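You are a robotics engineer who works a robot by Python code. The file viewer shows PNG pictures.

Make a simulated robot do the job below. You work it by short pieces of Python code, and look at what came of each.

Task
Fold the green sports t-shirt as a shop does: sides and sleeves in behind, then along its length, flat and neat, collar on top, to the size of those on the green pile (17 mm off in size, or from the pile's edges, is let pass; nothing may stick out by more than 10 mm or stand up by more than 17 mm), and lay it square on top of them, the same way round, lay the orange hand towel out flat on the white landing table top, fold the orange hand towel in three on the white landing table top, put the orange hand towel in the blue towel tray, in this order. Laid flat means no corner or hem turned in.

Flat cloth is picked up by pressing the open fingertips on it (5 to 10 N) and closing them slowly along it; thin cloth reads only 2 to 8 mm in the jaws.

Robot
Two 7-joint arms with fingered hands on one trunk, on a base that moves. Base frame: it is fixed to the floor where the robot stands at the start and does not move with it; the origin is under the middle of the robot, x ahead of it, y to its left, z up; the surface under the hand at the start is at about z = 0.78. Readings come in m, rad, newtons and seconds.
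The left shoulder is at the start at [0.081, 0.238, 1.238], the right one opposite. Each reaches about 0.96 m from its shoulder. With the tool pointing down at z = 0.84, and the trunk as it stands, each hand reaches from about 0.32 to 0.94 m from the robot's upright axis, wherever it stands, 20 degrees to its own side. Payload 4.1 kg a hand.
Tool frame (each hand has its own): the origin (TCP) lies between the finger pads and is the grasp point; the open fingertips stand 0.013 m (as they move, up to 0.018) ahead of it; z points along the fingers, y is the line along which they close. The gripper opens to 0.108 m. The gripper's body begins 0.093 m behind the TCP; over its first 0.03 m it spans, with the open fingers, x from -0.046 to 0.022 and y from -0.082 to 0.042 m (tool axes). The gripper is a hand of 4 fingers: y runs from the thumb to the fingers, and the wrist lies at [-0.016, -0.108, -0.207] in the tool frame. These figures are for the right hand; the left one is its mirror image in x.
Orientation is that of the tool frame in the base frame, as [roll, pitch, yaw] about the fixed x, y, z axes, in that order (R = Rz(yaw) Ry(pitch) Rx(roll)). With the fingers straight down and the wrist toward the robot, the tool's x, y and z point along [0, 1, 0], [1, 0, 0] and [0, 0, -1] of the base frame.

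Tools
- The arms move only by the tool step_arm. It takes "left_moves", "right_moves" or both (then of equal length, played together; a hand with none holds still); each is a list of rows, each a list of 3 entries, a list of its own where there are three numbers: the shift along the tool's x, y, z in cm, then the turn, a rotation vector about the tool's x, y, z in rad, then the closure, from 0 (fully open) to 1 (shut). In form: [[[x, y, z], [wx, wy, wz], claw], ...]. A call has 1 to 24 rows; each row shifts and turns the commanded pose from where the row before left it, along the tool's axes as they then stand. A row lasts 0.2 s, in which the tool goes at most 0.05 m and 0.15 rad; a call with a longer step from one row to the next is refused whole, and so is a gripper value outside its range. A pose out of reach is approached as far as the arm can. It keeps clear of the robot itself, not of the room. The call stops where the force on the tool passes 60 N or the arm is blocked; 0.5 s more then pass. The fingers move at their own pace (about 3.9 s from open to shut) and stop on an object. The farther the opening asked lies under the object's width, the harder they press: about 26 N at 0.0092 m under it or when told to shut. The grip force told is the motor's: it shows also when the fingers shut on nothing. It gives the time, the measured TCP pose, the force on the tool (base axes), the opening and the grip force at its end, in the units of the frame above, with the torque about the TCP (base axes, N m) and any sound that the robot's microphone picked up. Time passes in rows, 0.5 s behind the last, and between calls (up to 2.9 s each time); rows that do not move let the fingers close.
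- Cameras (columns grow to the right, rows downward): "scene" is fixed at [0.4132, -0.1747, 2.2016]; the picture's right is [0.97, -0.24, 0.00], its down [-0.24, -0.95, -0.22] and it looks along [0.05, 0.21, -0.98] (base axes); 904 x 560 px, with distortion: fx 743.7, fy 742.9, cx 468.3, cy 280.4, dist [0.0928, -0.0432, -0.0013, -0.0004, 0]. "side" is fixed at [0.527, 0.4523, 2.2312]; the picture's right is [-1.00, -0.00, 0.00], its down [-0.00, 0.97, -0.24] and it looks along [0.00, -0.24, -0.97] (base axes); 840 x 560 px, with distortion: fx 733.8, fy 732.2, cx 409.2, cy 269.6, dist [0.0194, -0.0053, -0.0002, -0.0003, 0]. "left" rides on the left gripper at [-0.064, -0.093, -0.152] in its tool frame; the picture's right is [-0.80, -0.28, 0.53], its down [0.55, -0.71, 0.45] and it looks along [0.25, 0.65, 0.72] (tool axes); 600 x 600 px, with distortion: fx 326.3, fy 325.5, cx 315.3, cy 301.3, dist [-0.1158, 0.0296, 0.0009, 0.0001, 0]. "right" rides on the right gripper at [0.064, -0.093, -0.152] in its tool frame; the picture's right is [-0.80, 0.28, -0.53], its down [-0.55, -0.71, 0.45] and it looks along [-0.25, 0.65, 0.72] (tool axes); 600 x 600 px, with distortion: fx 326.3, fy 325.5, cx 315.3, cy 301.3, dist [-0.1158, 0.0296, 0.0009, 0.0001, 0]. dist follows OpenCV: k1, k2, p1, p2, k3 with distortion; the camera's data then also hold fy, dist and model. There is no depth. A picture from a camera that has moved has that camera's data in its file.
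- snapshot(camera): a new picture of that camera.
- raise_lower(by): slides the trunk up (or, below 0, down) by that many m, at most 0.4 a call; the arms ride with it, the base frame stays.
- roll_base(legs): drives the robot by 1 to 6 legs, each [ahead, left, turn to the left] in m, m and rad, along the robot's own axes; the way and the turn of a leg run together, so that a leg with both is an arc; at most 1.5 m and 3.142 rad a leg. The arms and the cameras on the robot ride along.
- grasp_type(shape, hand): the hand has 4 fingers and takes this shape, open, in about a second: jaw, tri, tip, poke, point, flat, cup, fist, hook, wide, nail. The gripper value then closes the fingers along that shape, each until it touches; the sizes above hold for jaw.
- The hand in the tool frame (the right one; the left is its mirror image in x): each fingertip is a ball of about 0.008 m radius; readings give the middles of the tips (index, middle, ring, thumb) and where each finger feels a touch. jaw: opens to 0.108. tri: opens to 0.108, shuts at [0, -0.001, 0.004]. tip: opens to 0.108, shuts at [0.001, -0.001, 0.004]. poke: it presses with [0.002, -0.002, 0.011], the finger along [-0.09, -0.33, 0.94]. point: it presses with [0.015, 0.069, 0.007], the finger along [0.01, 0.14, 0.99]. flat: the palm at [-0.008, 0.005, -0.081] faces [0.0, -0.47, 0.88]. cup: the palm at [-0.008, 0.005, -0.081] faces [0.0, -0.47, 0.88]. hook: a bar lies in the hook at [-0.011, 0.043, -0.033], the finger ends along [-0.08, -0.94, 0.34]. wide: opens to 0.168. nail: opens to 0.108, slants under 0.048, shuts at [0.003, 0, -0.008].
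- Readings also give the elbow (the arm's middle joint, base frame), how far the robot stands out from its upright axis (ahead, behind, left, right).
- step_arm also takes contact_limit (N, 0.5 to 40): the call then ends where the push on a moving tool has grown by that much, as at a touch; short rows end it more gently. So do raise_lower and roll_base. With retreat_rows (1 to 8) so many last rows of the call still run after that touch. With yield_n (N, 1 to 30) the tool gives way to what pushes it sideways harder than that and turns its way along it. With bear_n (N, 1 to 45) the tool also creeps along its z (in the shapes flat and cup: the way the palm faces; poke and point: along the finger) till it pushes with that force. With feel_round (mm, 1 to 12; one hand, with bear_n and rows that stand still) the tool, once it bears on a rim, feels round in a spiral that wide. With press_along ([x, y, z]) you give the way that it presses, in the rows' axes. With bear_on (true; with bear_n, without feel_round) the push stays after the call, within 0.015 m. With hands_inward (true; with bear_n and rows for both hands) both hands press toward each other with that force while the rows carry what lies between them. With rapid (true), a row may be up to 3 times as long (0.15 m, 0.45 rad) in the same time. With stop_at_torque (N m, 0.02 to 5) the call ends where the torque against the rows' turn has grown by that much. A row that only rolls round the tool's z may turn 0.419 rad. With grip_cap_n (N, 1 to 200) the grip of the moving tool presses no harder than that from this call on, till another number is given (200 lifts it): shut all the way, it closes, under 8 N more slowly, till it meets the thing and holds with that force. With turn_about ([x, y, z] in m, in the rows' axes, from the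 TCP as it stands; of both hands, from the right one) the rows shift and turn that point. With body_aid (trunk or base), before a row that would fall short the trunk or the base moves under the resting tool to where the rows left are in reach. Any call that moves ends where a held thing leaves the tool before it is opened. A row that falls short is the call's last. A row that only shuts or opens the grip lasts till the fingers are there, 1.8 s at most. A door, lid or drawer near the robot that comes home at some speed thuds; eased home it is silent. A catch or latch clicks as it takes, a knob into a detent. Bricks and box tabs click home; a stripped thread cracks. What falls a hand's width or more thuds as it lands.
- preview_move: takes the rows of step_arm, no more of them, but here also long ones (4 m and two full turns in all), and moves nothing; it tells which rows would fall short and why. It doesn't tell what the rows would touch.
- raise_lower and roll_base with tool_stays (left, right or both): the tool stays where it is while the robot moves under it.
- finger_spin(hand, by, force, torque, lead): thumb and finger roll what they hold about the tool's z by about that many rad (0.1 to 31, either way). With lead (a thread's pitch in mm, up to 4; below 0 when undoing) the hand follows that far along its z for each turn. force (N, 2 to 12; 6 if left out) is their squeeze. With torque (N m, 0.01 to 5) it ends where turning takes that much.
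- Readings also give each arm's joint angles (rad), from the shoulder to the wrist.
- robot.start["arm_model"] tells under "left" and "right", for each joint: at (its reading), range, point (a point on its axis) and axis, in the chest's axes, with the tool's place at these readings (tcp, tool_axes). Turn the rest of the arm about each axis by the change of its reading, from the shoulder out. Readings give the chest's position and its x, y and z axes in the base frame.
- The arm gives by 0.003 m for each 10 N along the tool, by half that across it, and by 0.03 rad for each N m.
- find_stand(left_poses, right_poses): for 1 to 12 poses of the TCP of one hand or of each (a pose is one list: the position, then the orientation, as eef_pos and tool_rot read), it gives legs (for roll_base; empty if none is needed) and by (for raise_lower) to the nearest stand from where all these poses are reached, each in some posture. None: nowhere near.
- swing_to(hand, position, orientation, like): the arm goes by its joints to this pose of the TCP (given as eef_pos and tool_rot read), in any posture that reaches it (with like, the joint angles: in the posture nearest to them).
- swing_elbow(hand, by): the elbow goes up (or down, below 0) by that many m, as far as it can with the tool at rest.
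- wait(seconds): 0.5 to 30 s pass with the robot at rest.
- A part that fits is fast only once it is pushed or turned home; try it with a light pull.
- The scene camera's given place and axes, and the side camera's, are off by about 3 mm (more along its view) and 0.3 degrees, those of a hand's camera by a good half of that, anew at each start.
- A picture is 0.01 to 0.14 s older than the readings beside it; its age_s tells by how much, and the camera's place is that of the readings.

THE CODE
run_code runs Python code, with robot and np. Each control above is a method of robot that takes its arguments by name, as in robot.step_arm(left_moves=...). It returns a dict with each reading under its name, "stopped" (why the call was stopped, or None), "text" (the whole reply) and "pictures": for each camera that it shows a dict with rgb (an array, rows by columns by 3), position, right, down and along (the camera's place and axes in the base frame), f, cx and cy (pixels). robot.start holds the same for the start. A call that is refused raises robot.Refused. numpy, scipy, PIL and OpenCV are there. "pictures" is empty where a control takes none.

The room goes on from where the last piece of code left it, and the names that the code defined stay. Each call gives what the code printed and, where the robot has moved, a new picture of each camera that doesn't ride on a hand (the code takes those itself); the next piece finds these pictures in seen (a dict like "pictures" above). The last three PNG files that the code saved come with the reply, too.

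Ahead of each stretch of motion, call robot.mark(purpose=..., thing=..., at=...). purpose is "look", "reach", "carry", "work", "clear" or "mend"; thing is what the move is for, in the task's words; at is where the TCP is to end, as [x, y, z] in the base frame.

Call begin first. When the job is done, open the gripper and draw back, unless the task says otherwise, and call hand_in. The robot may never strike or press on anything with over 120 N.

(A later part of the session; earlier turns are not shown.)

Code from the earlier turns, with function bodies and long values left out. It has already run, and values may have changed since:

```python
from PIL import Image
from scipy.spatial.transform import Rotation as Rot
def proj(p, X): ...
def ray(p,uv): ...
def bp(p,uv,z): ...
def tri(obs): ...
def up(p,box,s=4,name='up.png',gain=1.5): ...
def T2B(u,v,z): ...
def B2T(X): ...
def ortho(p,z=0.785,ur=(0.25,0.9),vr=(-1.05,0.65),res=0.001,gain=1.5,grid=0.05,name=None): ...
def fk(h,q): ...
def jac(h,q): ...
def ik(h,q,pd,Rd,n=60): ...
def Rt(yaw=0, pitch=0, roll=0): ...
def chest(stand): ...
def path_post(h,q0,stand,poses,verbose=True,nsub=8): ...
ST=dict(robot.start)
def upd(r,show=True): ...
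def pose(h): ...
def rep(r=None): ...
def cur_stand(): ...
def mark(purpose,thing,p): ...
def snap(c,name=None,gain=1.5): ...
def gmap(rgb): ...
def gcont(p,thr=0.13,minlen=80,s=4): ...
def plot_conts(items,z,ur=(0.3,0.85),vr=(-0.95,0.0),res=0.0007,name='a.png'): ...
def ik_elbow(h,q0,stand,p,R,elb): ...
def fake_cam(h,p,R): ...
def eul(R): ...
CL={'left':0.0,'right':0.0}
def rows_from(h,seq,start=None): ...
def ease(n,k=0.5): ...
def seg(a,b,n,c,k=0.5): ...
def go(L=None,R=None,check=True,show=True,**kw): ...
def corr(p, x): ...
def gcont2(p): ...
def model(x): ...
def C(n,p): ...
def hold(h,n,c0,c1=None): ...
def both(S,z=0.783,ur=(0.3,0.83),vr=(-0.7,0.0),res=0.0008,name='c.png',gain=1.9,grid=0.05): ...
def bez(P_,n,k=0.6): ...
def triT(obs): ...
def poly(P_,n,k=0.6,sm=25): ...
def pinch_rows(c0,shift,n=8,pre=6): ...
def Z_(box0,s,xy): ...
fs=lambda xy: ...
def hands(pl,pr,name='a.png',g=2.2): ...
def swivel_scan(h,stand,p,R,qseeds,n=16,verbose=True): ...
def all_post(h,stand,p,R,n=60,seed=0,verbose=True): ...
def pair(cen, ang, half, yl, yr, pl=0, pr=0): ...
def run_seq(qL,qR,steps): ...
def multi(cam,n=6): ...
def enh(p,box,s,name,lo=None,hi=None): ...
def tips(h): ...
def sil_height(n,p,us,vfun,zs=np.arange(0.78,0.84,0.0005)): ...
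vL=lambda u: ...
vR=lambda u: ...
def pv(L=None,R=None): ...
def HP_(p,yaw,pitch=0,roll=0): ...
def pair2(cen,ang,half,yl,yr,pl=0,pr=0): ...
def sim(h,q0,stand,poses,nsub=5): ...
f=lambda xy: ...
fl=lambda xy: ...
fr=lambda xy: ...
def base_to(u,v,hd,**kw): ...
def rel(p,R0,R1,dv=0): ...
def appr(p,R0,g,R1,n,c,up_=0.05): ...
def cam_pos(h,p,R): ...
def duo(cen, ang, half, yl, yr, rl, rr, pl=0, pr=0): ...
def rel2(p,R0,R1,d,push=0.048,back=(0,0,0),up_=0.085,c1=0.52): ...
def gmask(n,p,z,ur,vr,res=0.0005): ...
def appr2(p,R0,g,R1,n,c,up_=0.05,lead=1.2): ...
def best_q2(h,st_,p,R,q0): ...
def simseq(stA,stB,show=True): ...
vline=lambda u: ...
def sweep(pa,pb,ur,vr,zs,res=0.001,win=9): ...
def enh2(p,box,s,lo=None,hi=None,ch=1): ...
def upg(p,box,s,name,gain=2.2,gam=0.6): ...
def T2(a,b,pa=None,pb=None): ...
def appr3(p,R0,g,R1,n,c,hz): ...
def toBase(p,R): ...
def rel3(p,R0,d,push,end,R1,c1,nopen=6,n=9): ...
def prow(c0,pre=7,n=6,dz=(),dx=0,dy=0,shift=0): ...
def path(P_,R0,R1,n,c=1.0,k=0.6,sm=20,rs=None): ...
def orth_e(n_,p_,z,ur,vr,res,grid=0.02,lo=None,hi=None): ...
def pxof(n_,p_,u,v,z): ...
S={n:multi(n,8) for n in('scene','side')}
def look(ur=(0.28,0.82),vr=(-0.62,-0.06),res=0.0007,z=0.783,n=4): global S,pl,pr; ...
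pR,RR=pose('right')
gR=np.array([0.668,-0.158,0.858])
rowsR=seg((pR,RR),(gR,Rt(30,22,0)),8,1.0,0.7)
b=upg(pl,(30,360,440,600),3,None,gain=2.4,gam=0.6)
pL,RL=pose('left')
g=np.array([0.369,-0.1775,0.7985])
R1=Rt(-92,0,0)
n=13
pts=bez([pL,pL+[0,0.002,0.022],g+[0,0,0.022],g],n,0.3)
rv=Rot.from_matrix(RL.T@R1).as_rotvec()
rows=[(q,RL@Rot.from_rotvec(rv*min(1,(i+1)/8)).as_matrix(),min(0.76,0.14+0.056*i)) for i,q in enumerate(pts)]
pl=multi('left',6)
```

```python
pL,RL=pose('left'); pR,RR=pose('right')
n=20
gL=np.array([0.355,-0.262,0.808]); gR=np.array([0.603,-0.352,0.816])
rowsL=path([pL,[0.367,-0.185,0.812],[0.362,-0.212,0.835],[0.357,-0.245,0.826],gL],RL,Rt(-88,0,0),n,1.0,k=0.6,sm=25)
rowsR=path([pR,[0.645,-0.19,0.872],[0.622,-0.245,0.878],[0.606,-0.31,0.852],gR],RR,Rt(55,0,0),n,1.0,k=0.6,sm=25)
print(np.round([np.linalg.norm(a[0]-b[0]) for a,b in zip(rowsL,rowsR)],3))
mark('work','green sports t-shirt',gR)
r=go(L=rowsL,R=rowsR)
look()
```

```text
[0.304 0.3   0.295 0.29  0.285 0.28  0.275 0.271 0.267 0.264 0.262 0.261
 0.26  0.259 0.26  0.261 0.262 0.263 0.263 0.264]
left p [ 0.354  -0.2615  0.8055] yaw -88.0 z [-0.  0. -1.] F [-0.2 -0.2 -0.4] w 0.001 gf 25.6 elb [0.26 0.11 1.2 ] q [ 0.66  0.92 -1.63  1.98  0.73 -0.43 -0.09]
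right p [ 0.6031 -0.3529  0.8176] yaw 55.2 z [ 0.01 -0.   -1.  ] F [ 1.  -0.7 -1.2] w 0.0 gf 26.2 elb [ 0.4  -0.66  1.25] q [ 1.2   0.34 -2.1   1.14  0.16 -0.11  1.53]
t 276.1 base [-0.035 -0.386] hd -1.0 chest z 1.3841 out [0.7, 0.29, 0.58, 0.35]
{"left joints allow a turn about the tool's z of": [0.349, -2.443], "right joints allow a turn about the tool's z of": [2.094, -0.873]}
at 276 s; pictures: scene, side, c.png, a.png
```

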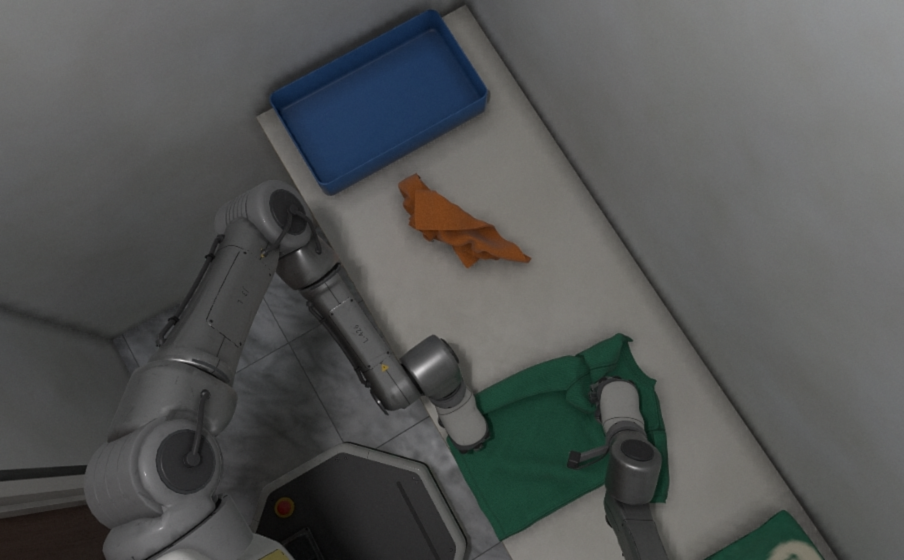

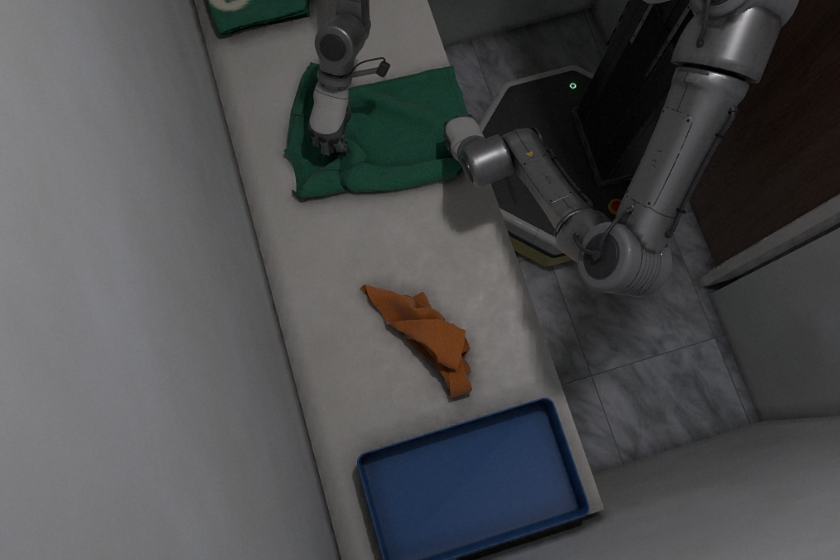

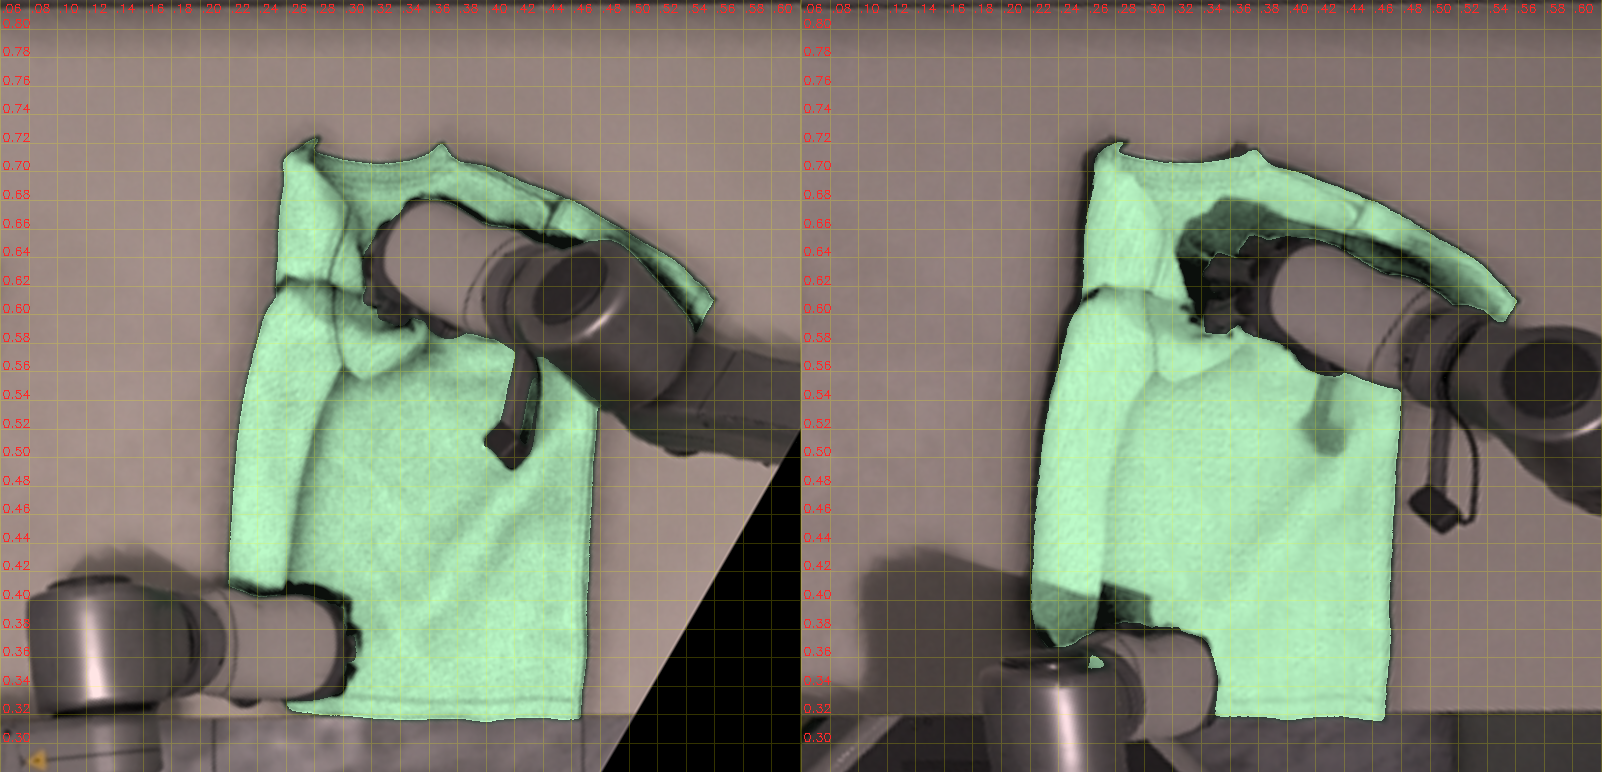

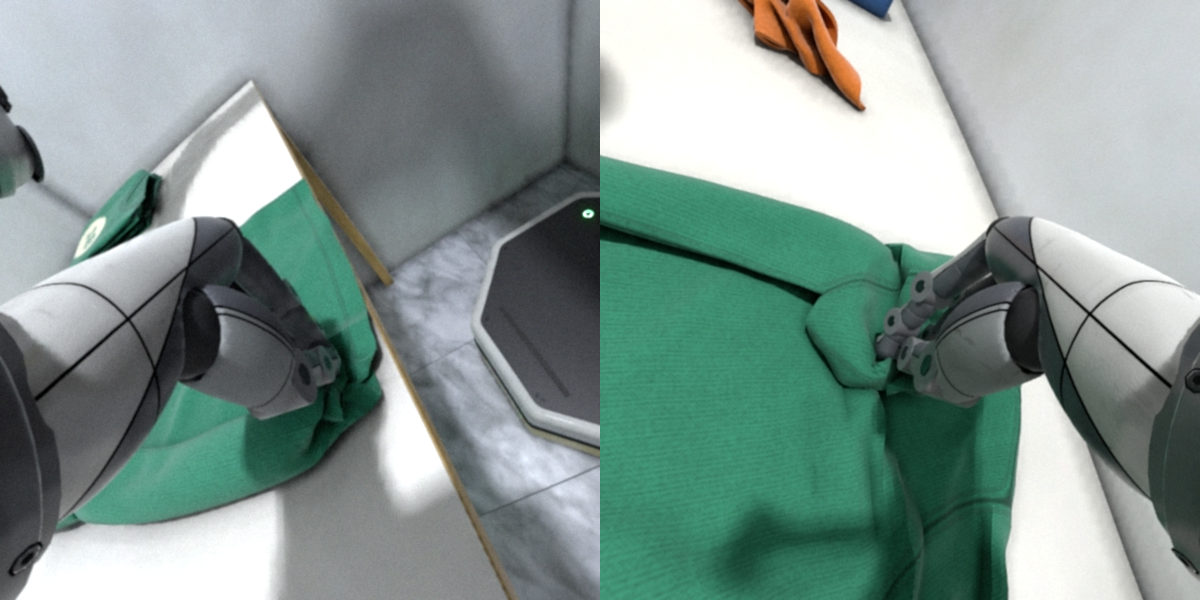

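```python
pL,RL=pose('left'); pR,RR=pose('right')
n=18
gL=np.array([0.353,-0.272,0.806]); gR=np.array([0.638,-0.303,0.818])
a=path([pR,[0.612,-0.305,0.846],[0.628,-0.255,0.858],[0.636,-0.222,0.856]],RR,Rt(50,0,0),10,1.0,k=0.8,sm=25)
b=path([a[-1][0],[0.638,-0.255,0.853],[0.638,-0.285,0.836],gR],Rt(50,0,0),Rt(55,0,0),9,1.0,k=0.8,sm=25)
rowsR=a+b
rowsL=[(pL,RL,1.0)]*10+seg((pL,RL),(gL,RL),9,1.0,0.8)
mark('work','green sports t-shirt',gR)
r=go(L=rowsL,R=rowsR)
look()
```

```text
left p [ 0.3531 -0.2716  0.8064] yaw -88.0 z [-0.  0. -1.] F [ 0.9 -0.8 -0.4] w 0.001 gf 26.1 elb [0.26 0.11 1.19] q [ 0.65  0.9  -1.62  1.99  0.71 -0.45 -0.08]
right p [ 0.6392 -0.3019  0.8169] yaw 54.9 z [ 0. -0. -1.] F [-0.2 -1.2 -0.1] w 0.0 gf 25.9 elb [ 0.4  -0.59  1.24] q [ 1.25  0.14 -2.24  0.88  0.44  0.02  1.47]
t 281.2 base [-0.035 -0.386] hd -1.0 chest z 1.3841 out [0.73, 0.29, 0.58, 0.31]
{"left joints allow a turn about the tool's z of": [0.349, -2.443], "right joints allow a turn about the tool's z of": [1.571, -0.349]}
at 281 s; pictures: scene, side, c.png, a.png
```

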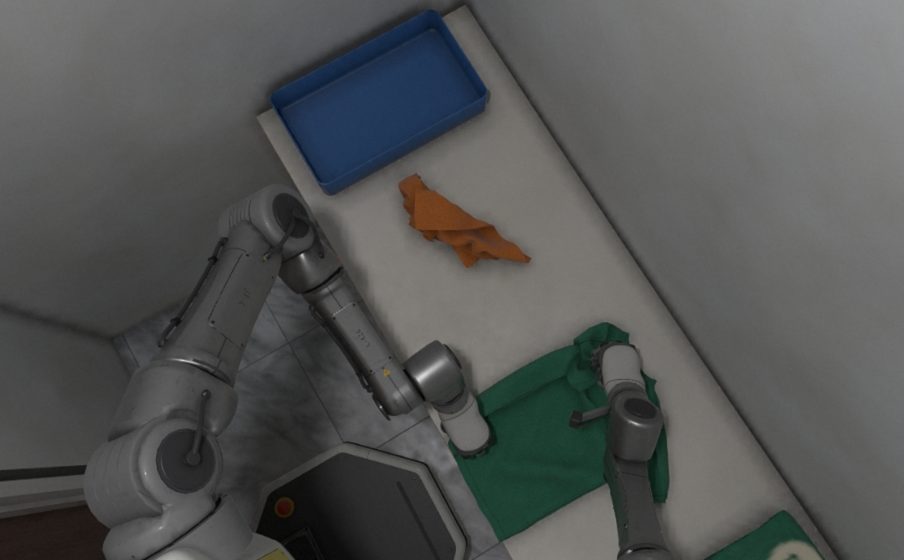

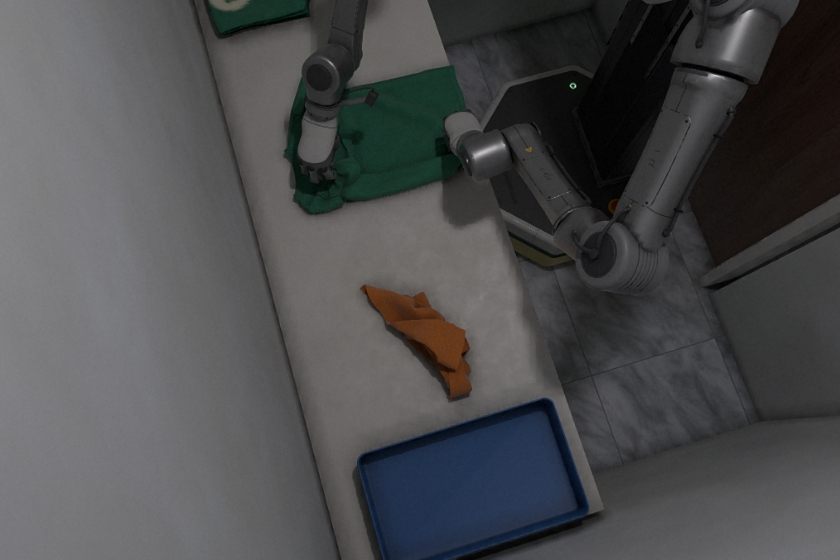

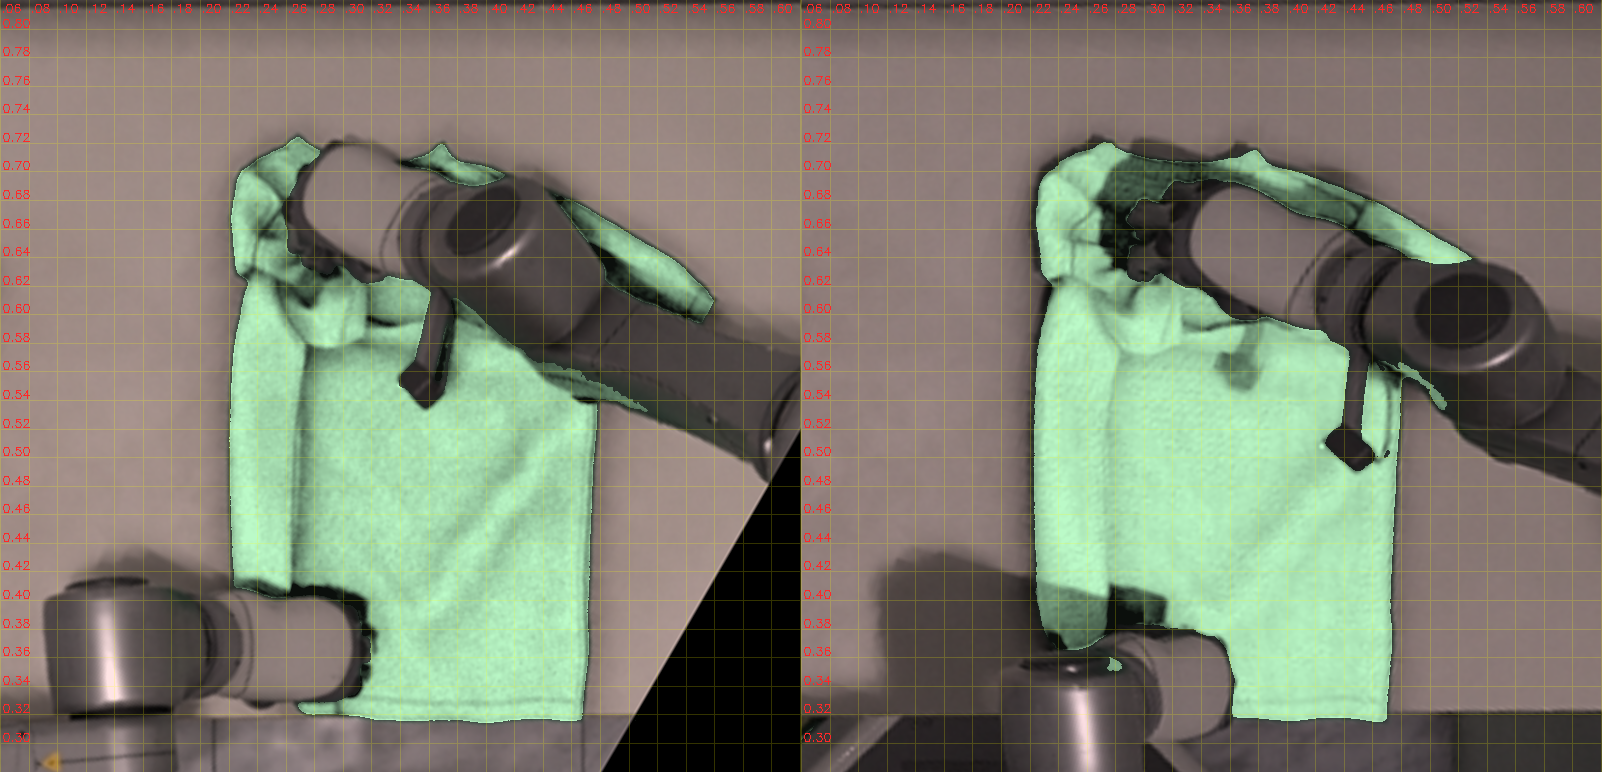

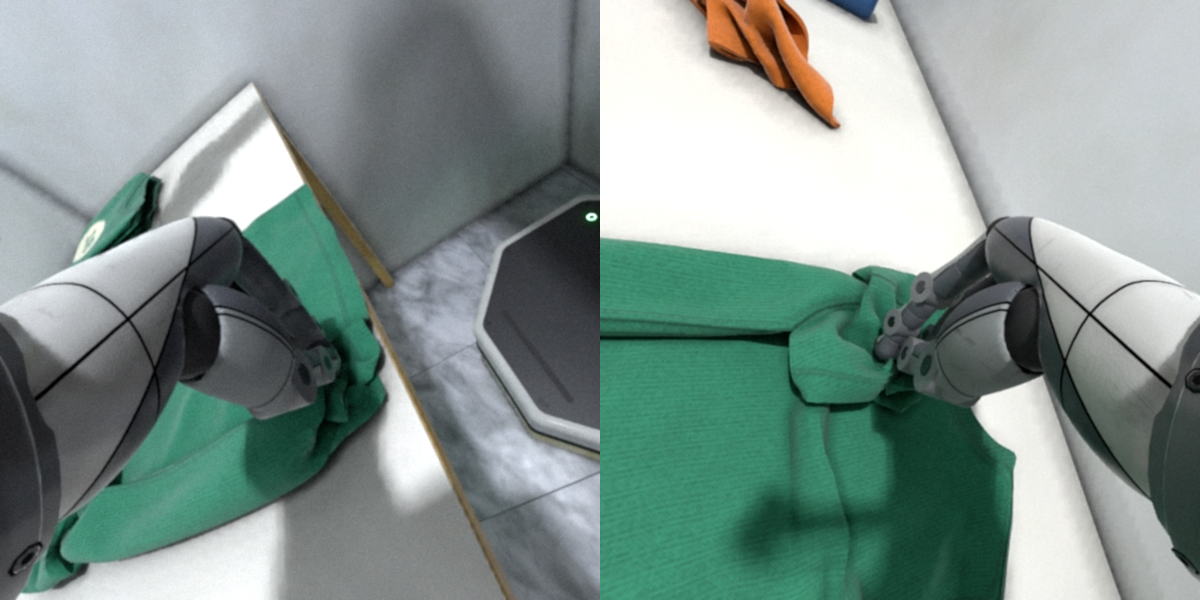

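```python
mark('mend','green sports t-shirt',pose('right')[0])
r=upd(robot.roll_base(legs=[[0.0,0.115,0.0]],tool_stays='both'))
pR,RR=pose('right')
gR=np.array([0.630,-0.140,0.803])
rowsR=path([pR,[0.638,-0.275,0.845],[0.636,-0.225,0.862],[0.632,-0.175,0.836],gR],RR,Rt(60,0,0),14,1.0,k=0.7,sm=25)
print(pv(R=[(a,b) for a,b,c in rowsR]))
```

```text
left p [ 0.3531 -0.2717  0.8064] yaw -87.9 z [ 0. -0. -1.] F [-0.3 -1.4 -1.6] w 0.001 gf 26.2 elb [0.28 0.15 1.13] q [ 0.63  0.64 -1.55  1.91  0.6  -0.63  0.06]
right p [ 0.6386 -0.3024  0.8168] yaw 54.9 z [-0. -0. -1.] F [ 0.8  1.5 -0.5] w 0.0 gf 25.2 elb [ 0.4  -0.58  1.25] q [ 1.18  0.42 -2.09  1.08  0.29  0.01  1.35]
t 284.8 base [-0.031 -0.271] hd -0.8 chest z 1.384 out [0.73, 0.29, 0.49, 0.38]
every row is in reach
at 285 s; pictures: scene, side
```

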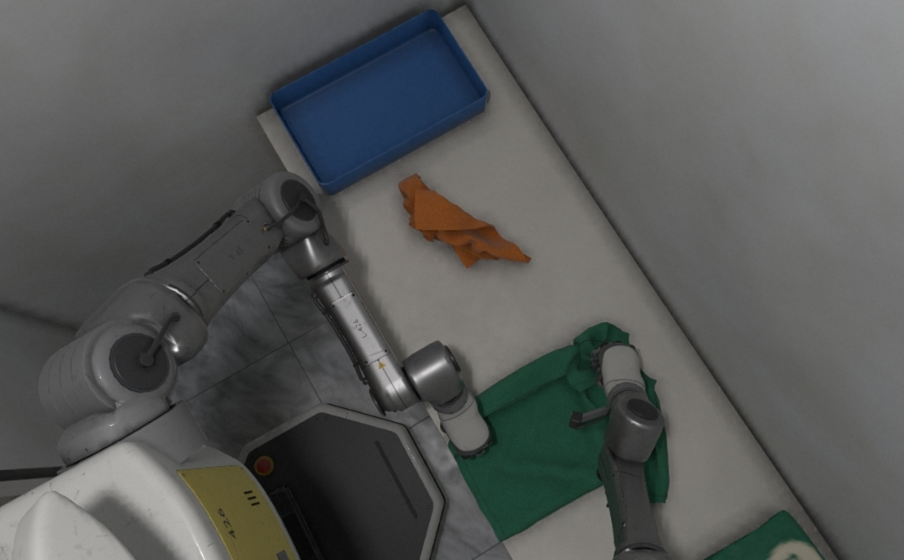

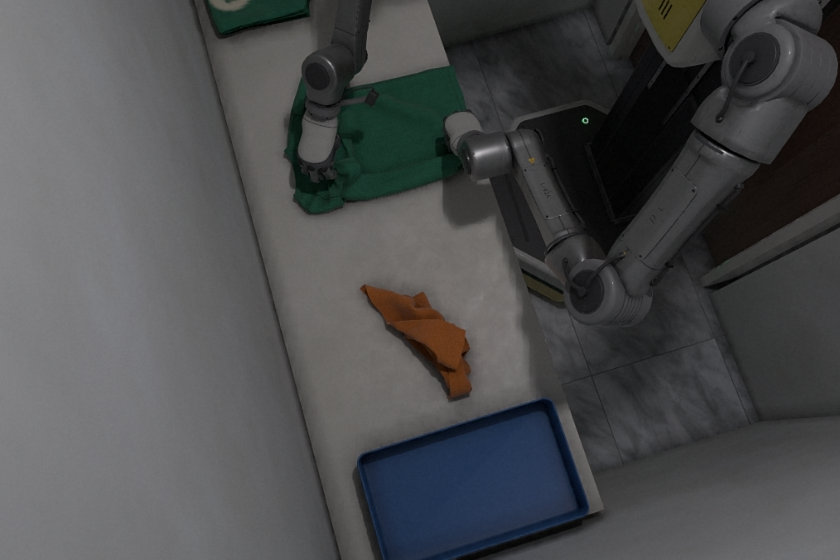

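```python
pL,RL=pose('left'); pR,RR=pose('right')
n=15
gR=np.array([0.622,-0.136,0.803]); gL=np.array([0.352,-0.170,0.799])
rowsR=path([pR,[0.637,-0.275,0.845],[0.632,-0.225,0.862],[0.626,-0.175,0.836],gR],RR,Rt(55,0,0),n,1.0,k=0.7,sm=25)
rowsL=path([pL,[0.353,-0.25,0.826],[0.353,-0.22,0.835],[0.352,-0.19,0.82],gL],RL,RL,n,1.0,k=0.7,sm=25)
mark('mend','green sports t-shirt',gR)
r=go(L=rowsL,R=rowsR)
look(vr=(-0.60,-0.02))
```

```text
left p [ 0.3527 -0.169   0.7985] yaw -87.9 z [ 0. -0. -1.] F [-2.9 -2.6  1. ] w 0.001 gf 26.3 elb [0.26 0.22 1.18] q [ 0.62  0.87 -1.6   1.96  0.69 -0.47 -0.07]
right p [ 0.6223 -0.135   0.8031] yaw 54.9 z [ 0. -0. -1.] F [ 1.5 -0.1 -1.2] w 0.0 gf 26.5 elb [ 0.39 -0.43  1.23] q [ 1.24  0.01 -2.29  0.8   0.57 -0.01  1.42]
t 289.0 base [-0.031 -0.271] hd -0.8 chest z 1.384 out [0.71, 0.29, 0.57, 0.31]
{"left joints allow a turn about the tool's z of": [0.349, -2.269], "right joints allow a turn about the tool's z of": [1.222, -0.175]}
at 289 s; pictures: scene, side, c.png, a.png
```

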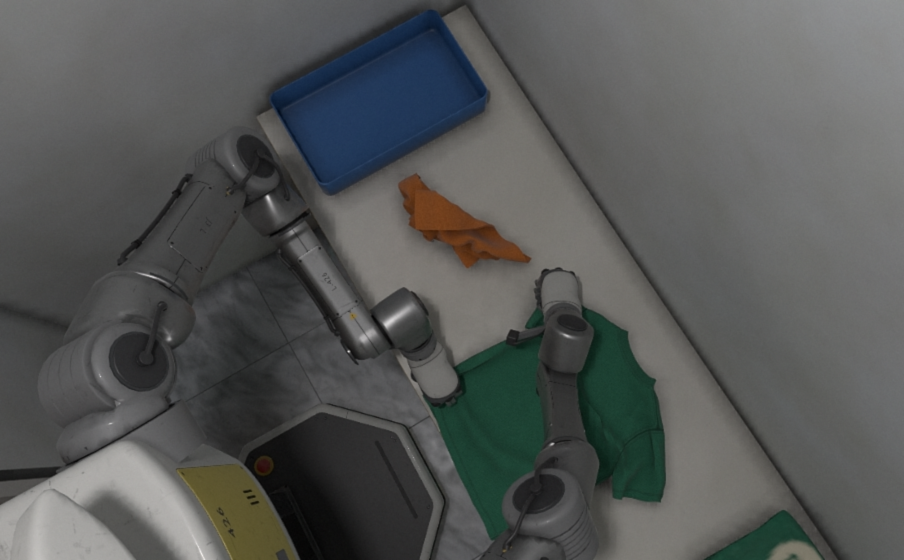

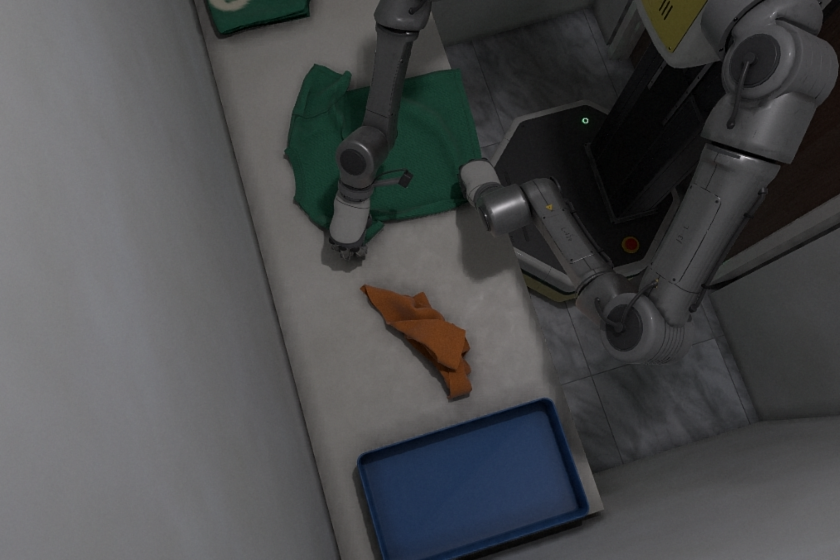

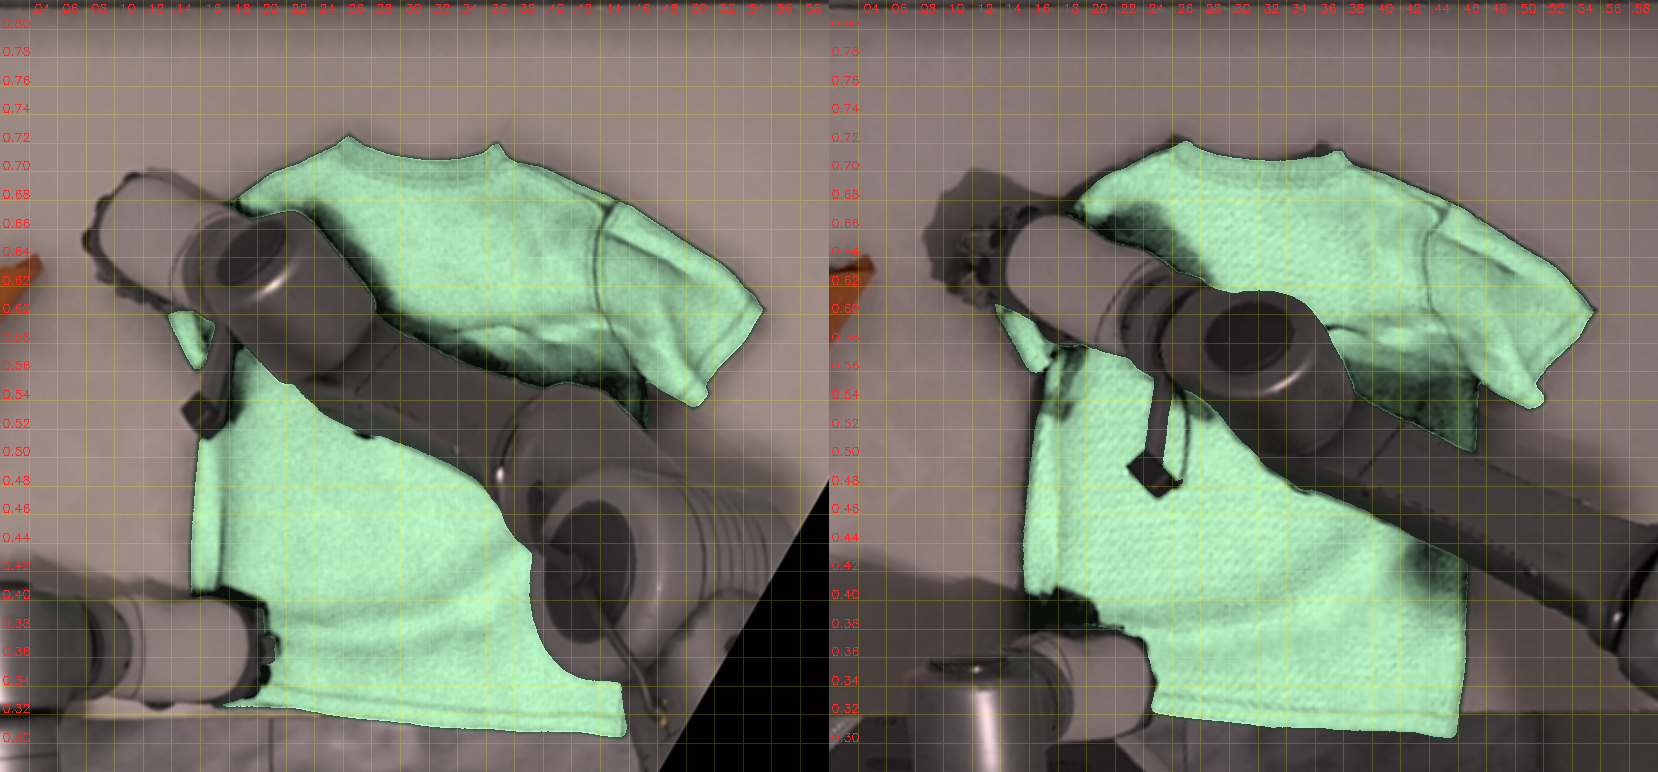

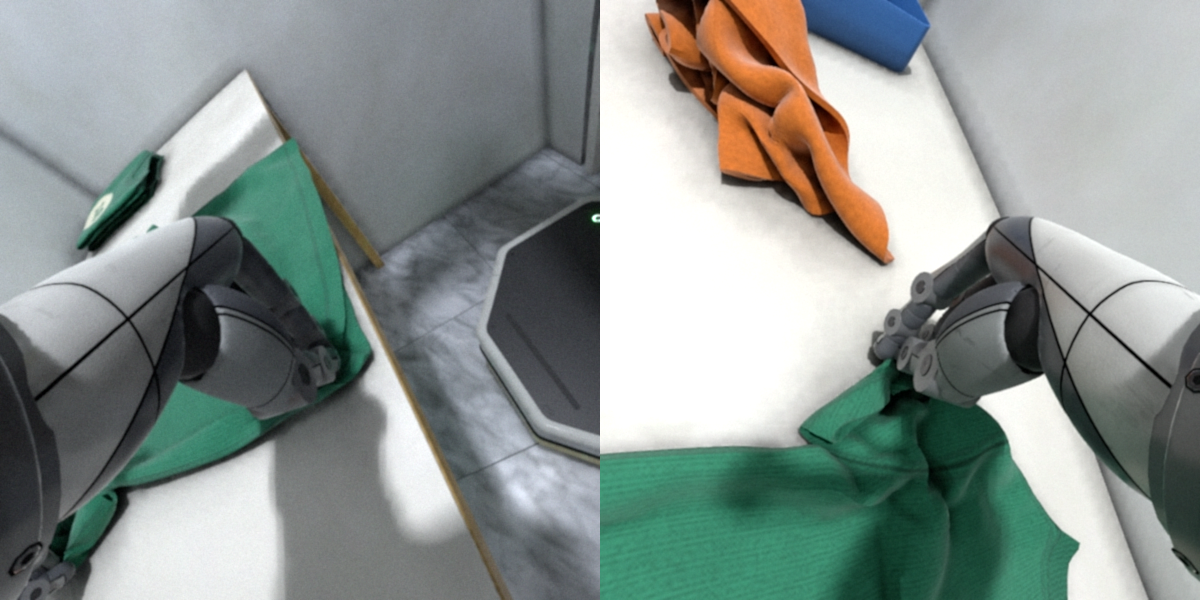

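```python
pR,RR=pose('right')
R1=Rt(66,0,0); g=np.array([0.660,-0.312,0.802])
rows=rel3(pR,RR,[-0.1,0.995,0],0.026,[0.64,-0.20,0.85],R1,0.55,nopen=7,n=6)
rows=[(a,b,c) for a,b,c in rows]
p1=rows[-1][0]
for i,q in enumerate(bez([p1,[0.652,-0.27,0.855],g+[0,0,0.04],g],8,0.4)): rows.append((q,R1,max(0.3,0.55-0.05*(i+1))))
# smooth the joint between both parts
print(np.round([np.r_[r_[0],r_[2]] for r_ in rows],3))
mark('reach','green sports t-shirt',g)
r=go(R=rows)
look(vr=(-0.60,-0.02))
```

```text
[[ 0.622 -0.134  0.803  0.948]
 [ 0.622 -0.131  0.804  0.896]
 [ 0.622 -0.128  0.804  0.844]
 [ 0.621 -0.124  0.805  0.792]
 [ 0.621 -0.119  0.806  0.74 ]
 [ 0.62  -0.114  0.808  0.688]
 [ 0.62  -0.109  0.809  0.636]
 [ 0.62  -0.108  0.822  0.55 ]
 [ 0.622 -0.116  0.841  0.55 ]
 [ 0.627 -0.14   0.85   0.55 ]
 [ 0.633 -0.166  0.851  0.55 ]
 [ 0.637 -0.187  0.85   0.55 ]
 [ 0.64  -0.2    0.85   0.55 ]
 [ 0.642 -0.212  0.851  0.5  ]
 [ 0.645 -0.229  0.851  0.45 ]
 [ 0.648 -0.248  0.85   0.4  ]
 [ 0.652 -0.268  0.847  0.35 ]
 [ 0.656 -0.288  0.84   0.3  ]
 [ 0.658 -0.303  0.829  0.3  ]
 [ 0.66  -0.31   0.814  0.3  ]
 [ 0.66  -0.312  0.802  0.3  ]]
left p [ 0.3524 -0.1686  0.7988] yaw -87.9 z [ 0. -0. -1.] F [-2.7 -3.   1.2] w 0.001 gf 25.3 elb [0.25 0.22 1.18] q [ 0.62  0.87 -1.6   1.96  0.69 -0.47 -0.07]
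right p [ 0.6605 -0.3119  0.8013] yaw 66.1 z [-0.  0. -1.] F [ 1.  -0.5 -1.7] w 0.0777 gf 0.1 elb [ 0.4  -0.54  1.23] q [ 1.18  0.3  -2.28  0.77  0.42  0.36  1.23]
t 294.1 base [-0.031 -0.271] hd -0.8 chest z 1.3838 out [0.76, 0.29, 0.57, 0.34]
{"right joints allow a turn about the tool's z of": [2.269, -0.175]}
at 294 s; pictures: scene, side, c.png, a.png
```

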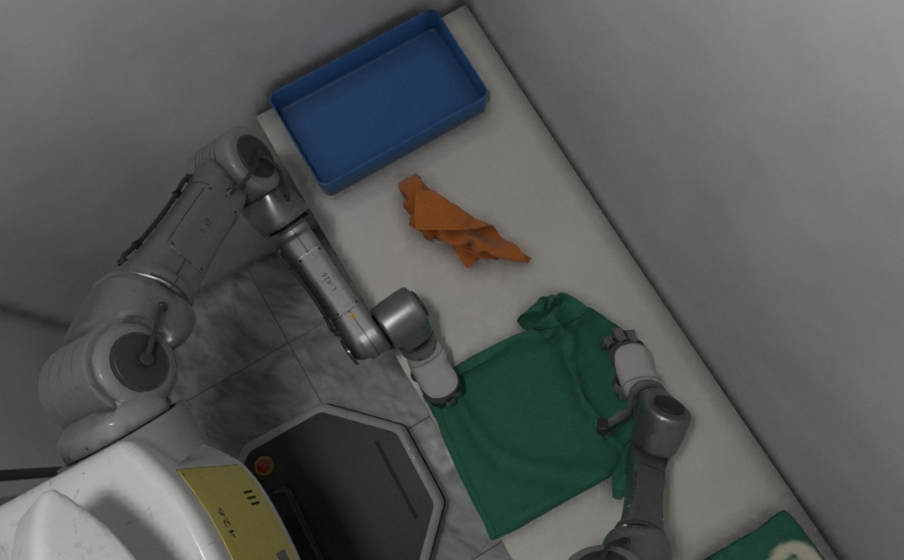

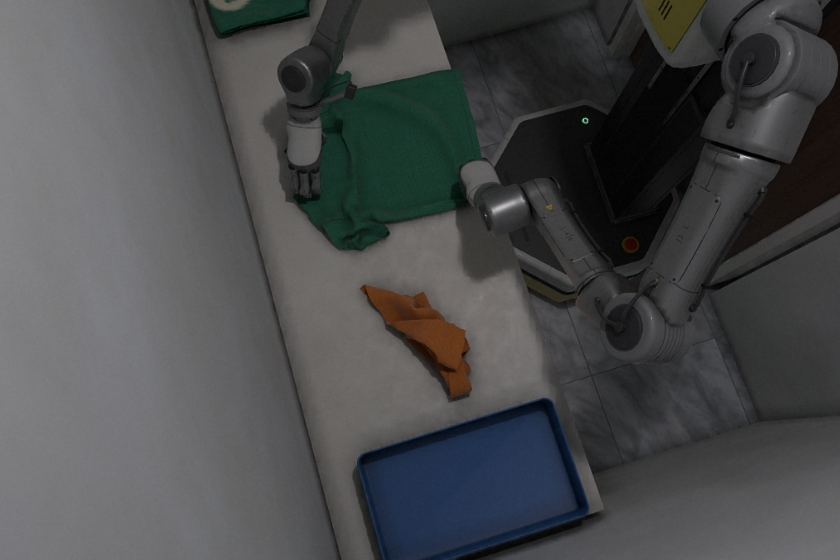

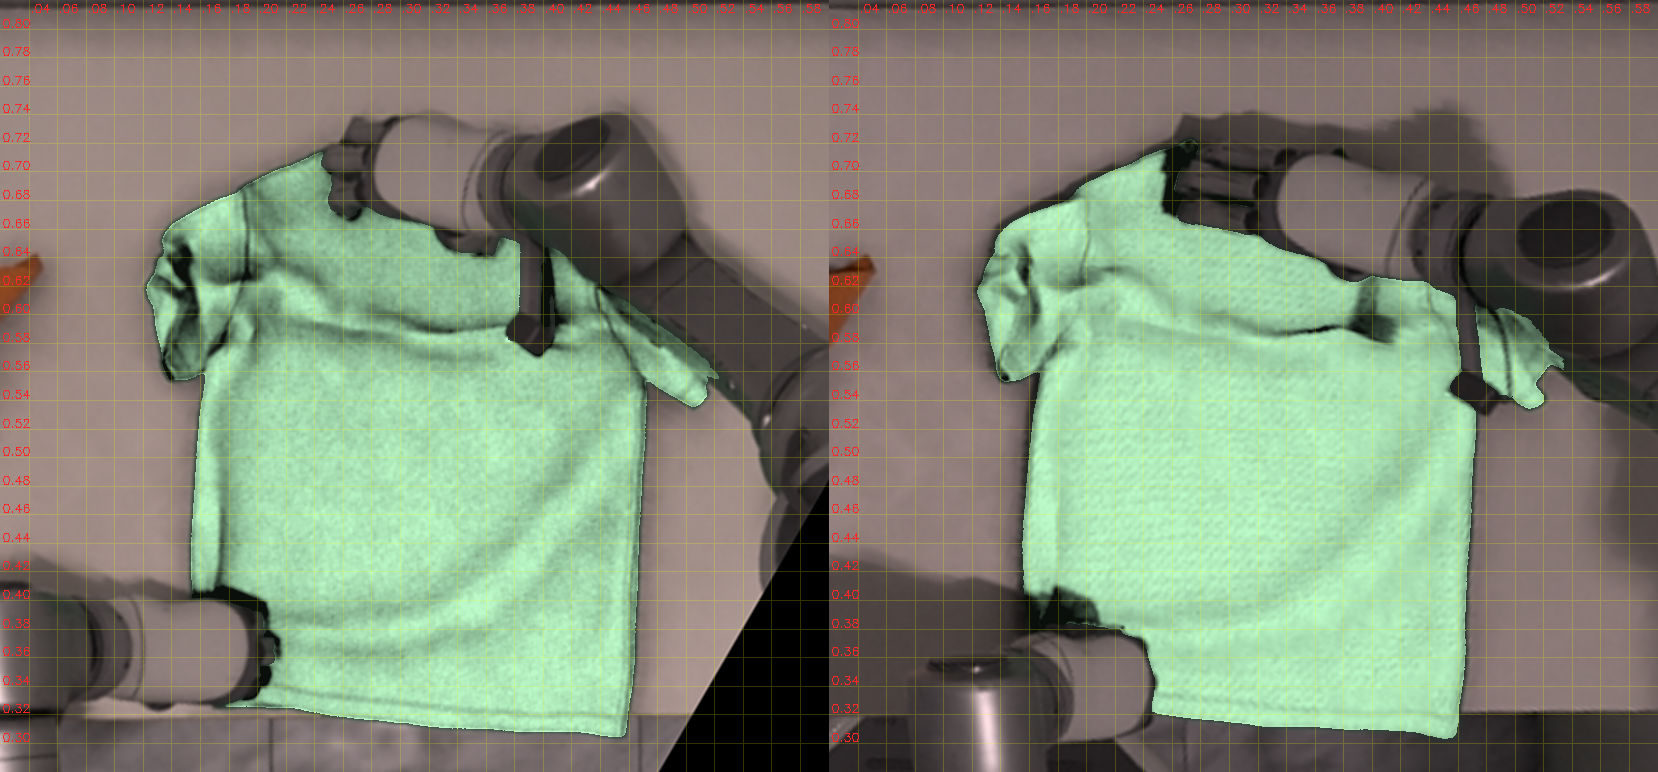

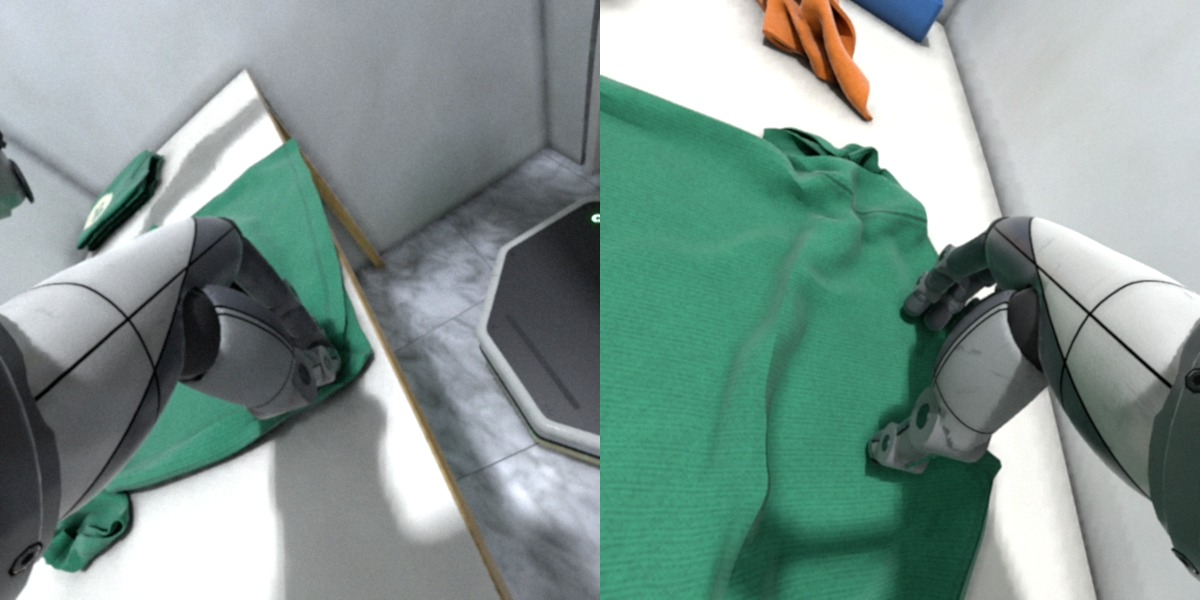

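```python
pR,RR=pose('right')
for du in(0.04,0.05,0.06):
    print(du,pv(R=[(pR+[0,0,-0.008],RR),(pR+[du,0,-0.008],RR)])[:300])
print(tips('right'))
Image.fromarray(np.hstack([orth_e(n_,S[n_],0.787,(0.52,0.72),(-0.26,-0.06),0.00026,grid=0.01) for n_ in('scene','side')])).save('b.png')
```

```text
0.04 right hand would fall short: row 2 (row 2: joint 3 at its end (1 is at the shoulder); short by 0.018 m and 0.0 rad; the last pose is in reach with the trunk moved by -0.15 m; with body_aid the robot looks for a place from which the rows are in reach)
0.05 right hand would fall short: row 2 (row 2: joint 3 at its end (1 is at the shoulder); short by 0.028 m and 0.0 rad; the last pose is in reach with the trunk moved by -0.05 m; with body_aid the robot looks for a place from which the rows are in reach)
0.06 right hand would fall short: row 2 (row 2: joint 3 at its end (1 is at the shoulder); short by 0.037 m and 0.0 rad; the last pose is in reach with the trunk moved by -0.2 m; with body_aid the robot looks for a place from which the rows are in reach)
[[ 0.66995729 -0.26664436  0.79773013]
 [ 0.68629073 -0.27421409  0.79764026]
 [ 0.70463072 -0.28223439  0.80094017]
 [ 0.64594852 -0.3560892   0.79859589]]
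at 294 s; pictures: scene, side, b.png
```

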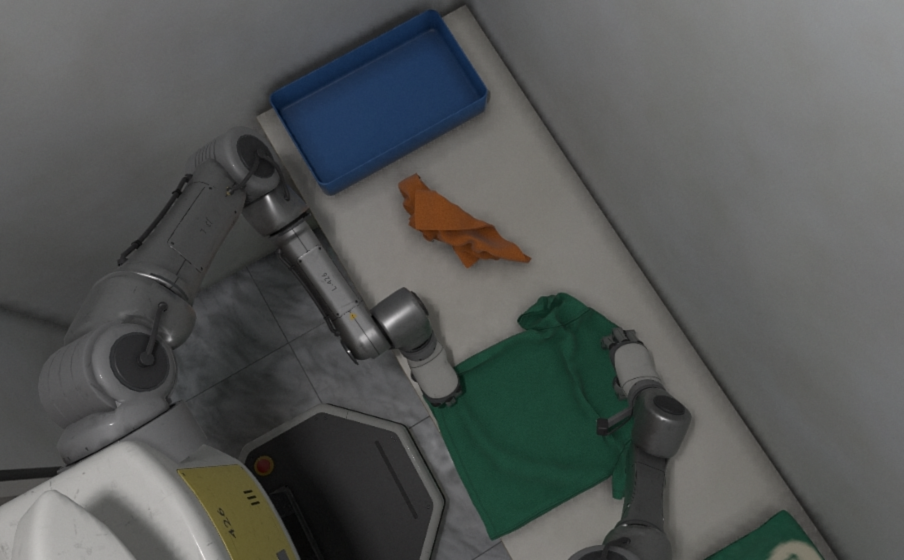

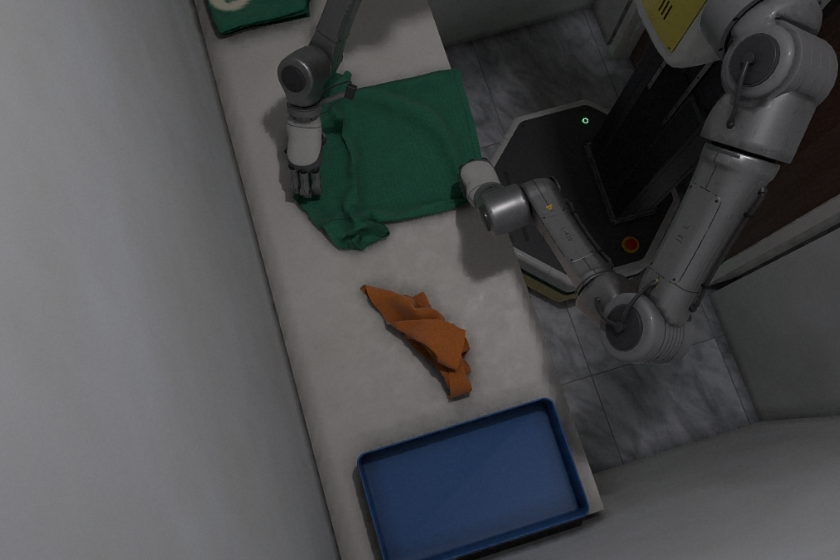

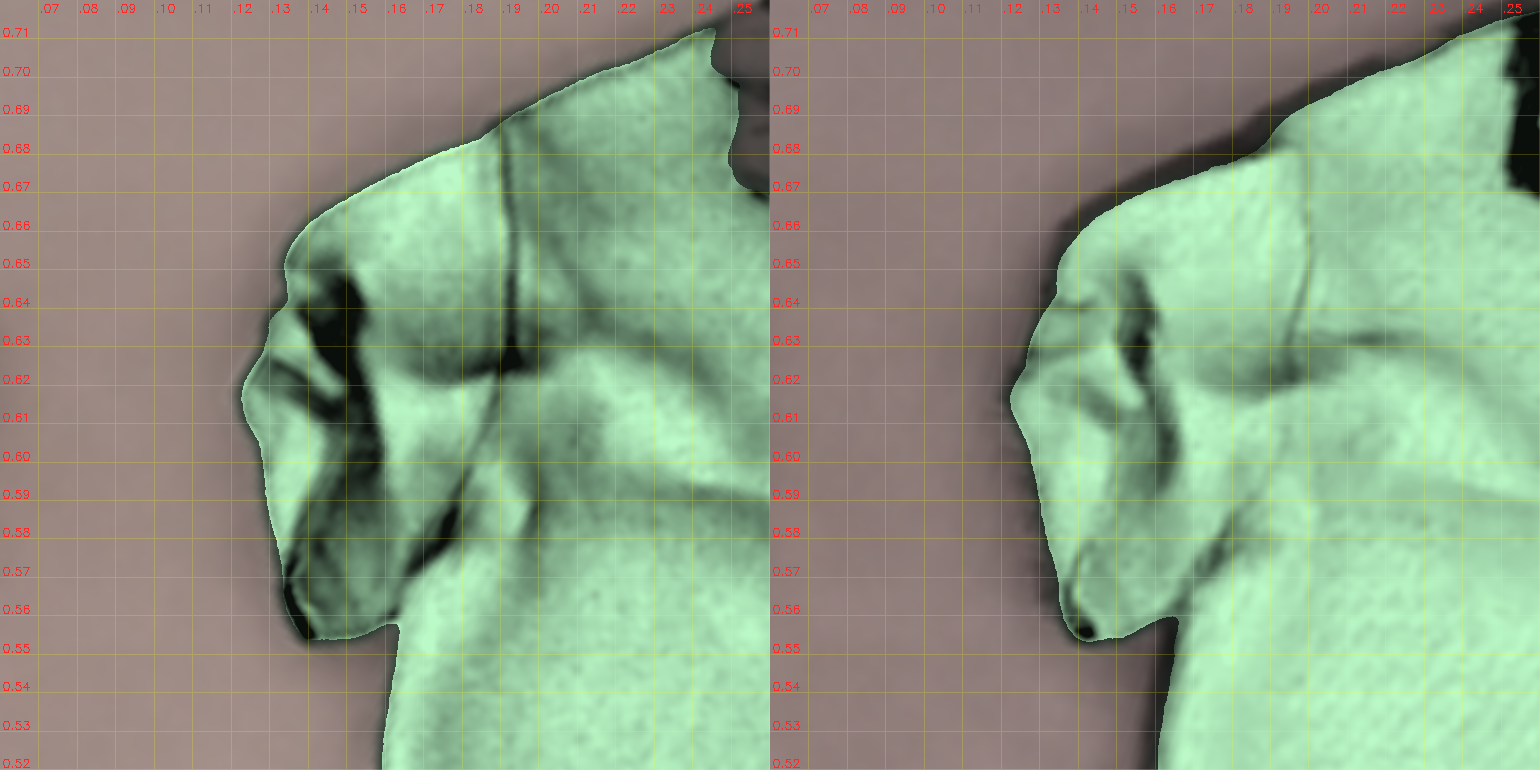

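```python
mark('work','green sports t-shirt',[0.712,-0.312,0.794])
r=upd(robot.step_arm(right_moves=[[[0,0,0.3],[0,0,0],0.3],[[0,0,0.25],[0,0,0],0.3]]+[[[0,0,0],[0,0,0],0.3]]*4,bear_n=4))
r=upd(robot.roll_base(legs=[[0.052,0.0,0.0]],tool_stays='left'))
look(vr=(-0.60,-0.02))
```

```text
left p [ 0.3522 -0.1686  0.7988] yaw -87.9 z [ 0. -0. -1.] F [-2.4 -2.8  1.2] w 0.001 gf 26.1 elb [0.25 0.22 1.18] q [ 0.63  0.87 -1.6   1.96  0.69 -0.47 -0.07]
right p [ 0.6619 -0.3112  0.794 ] yaw 66.2 z [ 0.    0.01 -1.  ] F [ 2.4 -1.3  4.3] w 0.0672 gf 0.8 elb [ 0.39 -0.53  1.22] q [ 1.16  0.27 -2.29  0.71  0.44  0.39  1.23]
t 295.8 base [-0.031 -0.271] hd -0.8 chest z 1.3838 out [0.76, 0.29, 0.57, 0.33]
{'left_mean force': [-1.49, -3.39, 1.15], 'right_mean force': [2.53, -1.24, 5.14], "right joints allow a turn about the tool's z of": [2.094, -0.175]}
left p [ 0.3529 -0.1681  0.799 ] yaw -87.9 z [ 0. -0. -1.] F [-0.2 -2.9 -0.5] w 0.001 gf 25.5 elb [0.27 0.23 1.16] q [ 0.49  0.89 -1.56  2.05  0.53 -0.53 -0.02]
right p [ 0.7133 -0.3108  0.7939] yaw 66.3 z [-0.  0. -1.] F [ 0.3 -1.2  4.3] w 0.0644 gf 0.7 elb [ 0.45 -0.53  1.22] q [ 1.16  0.27 -2.29  0.71  0.44  0.39  1.23]
t 298.2 base [ 0.02  -0.271] hd -0.8 chest z 1.3838 out [0.76, 0.29, 0.58, 0.33]
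at 298 s; pictures: scene, side, c.png, a.png
```

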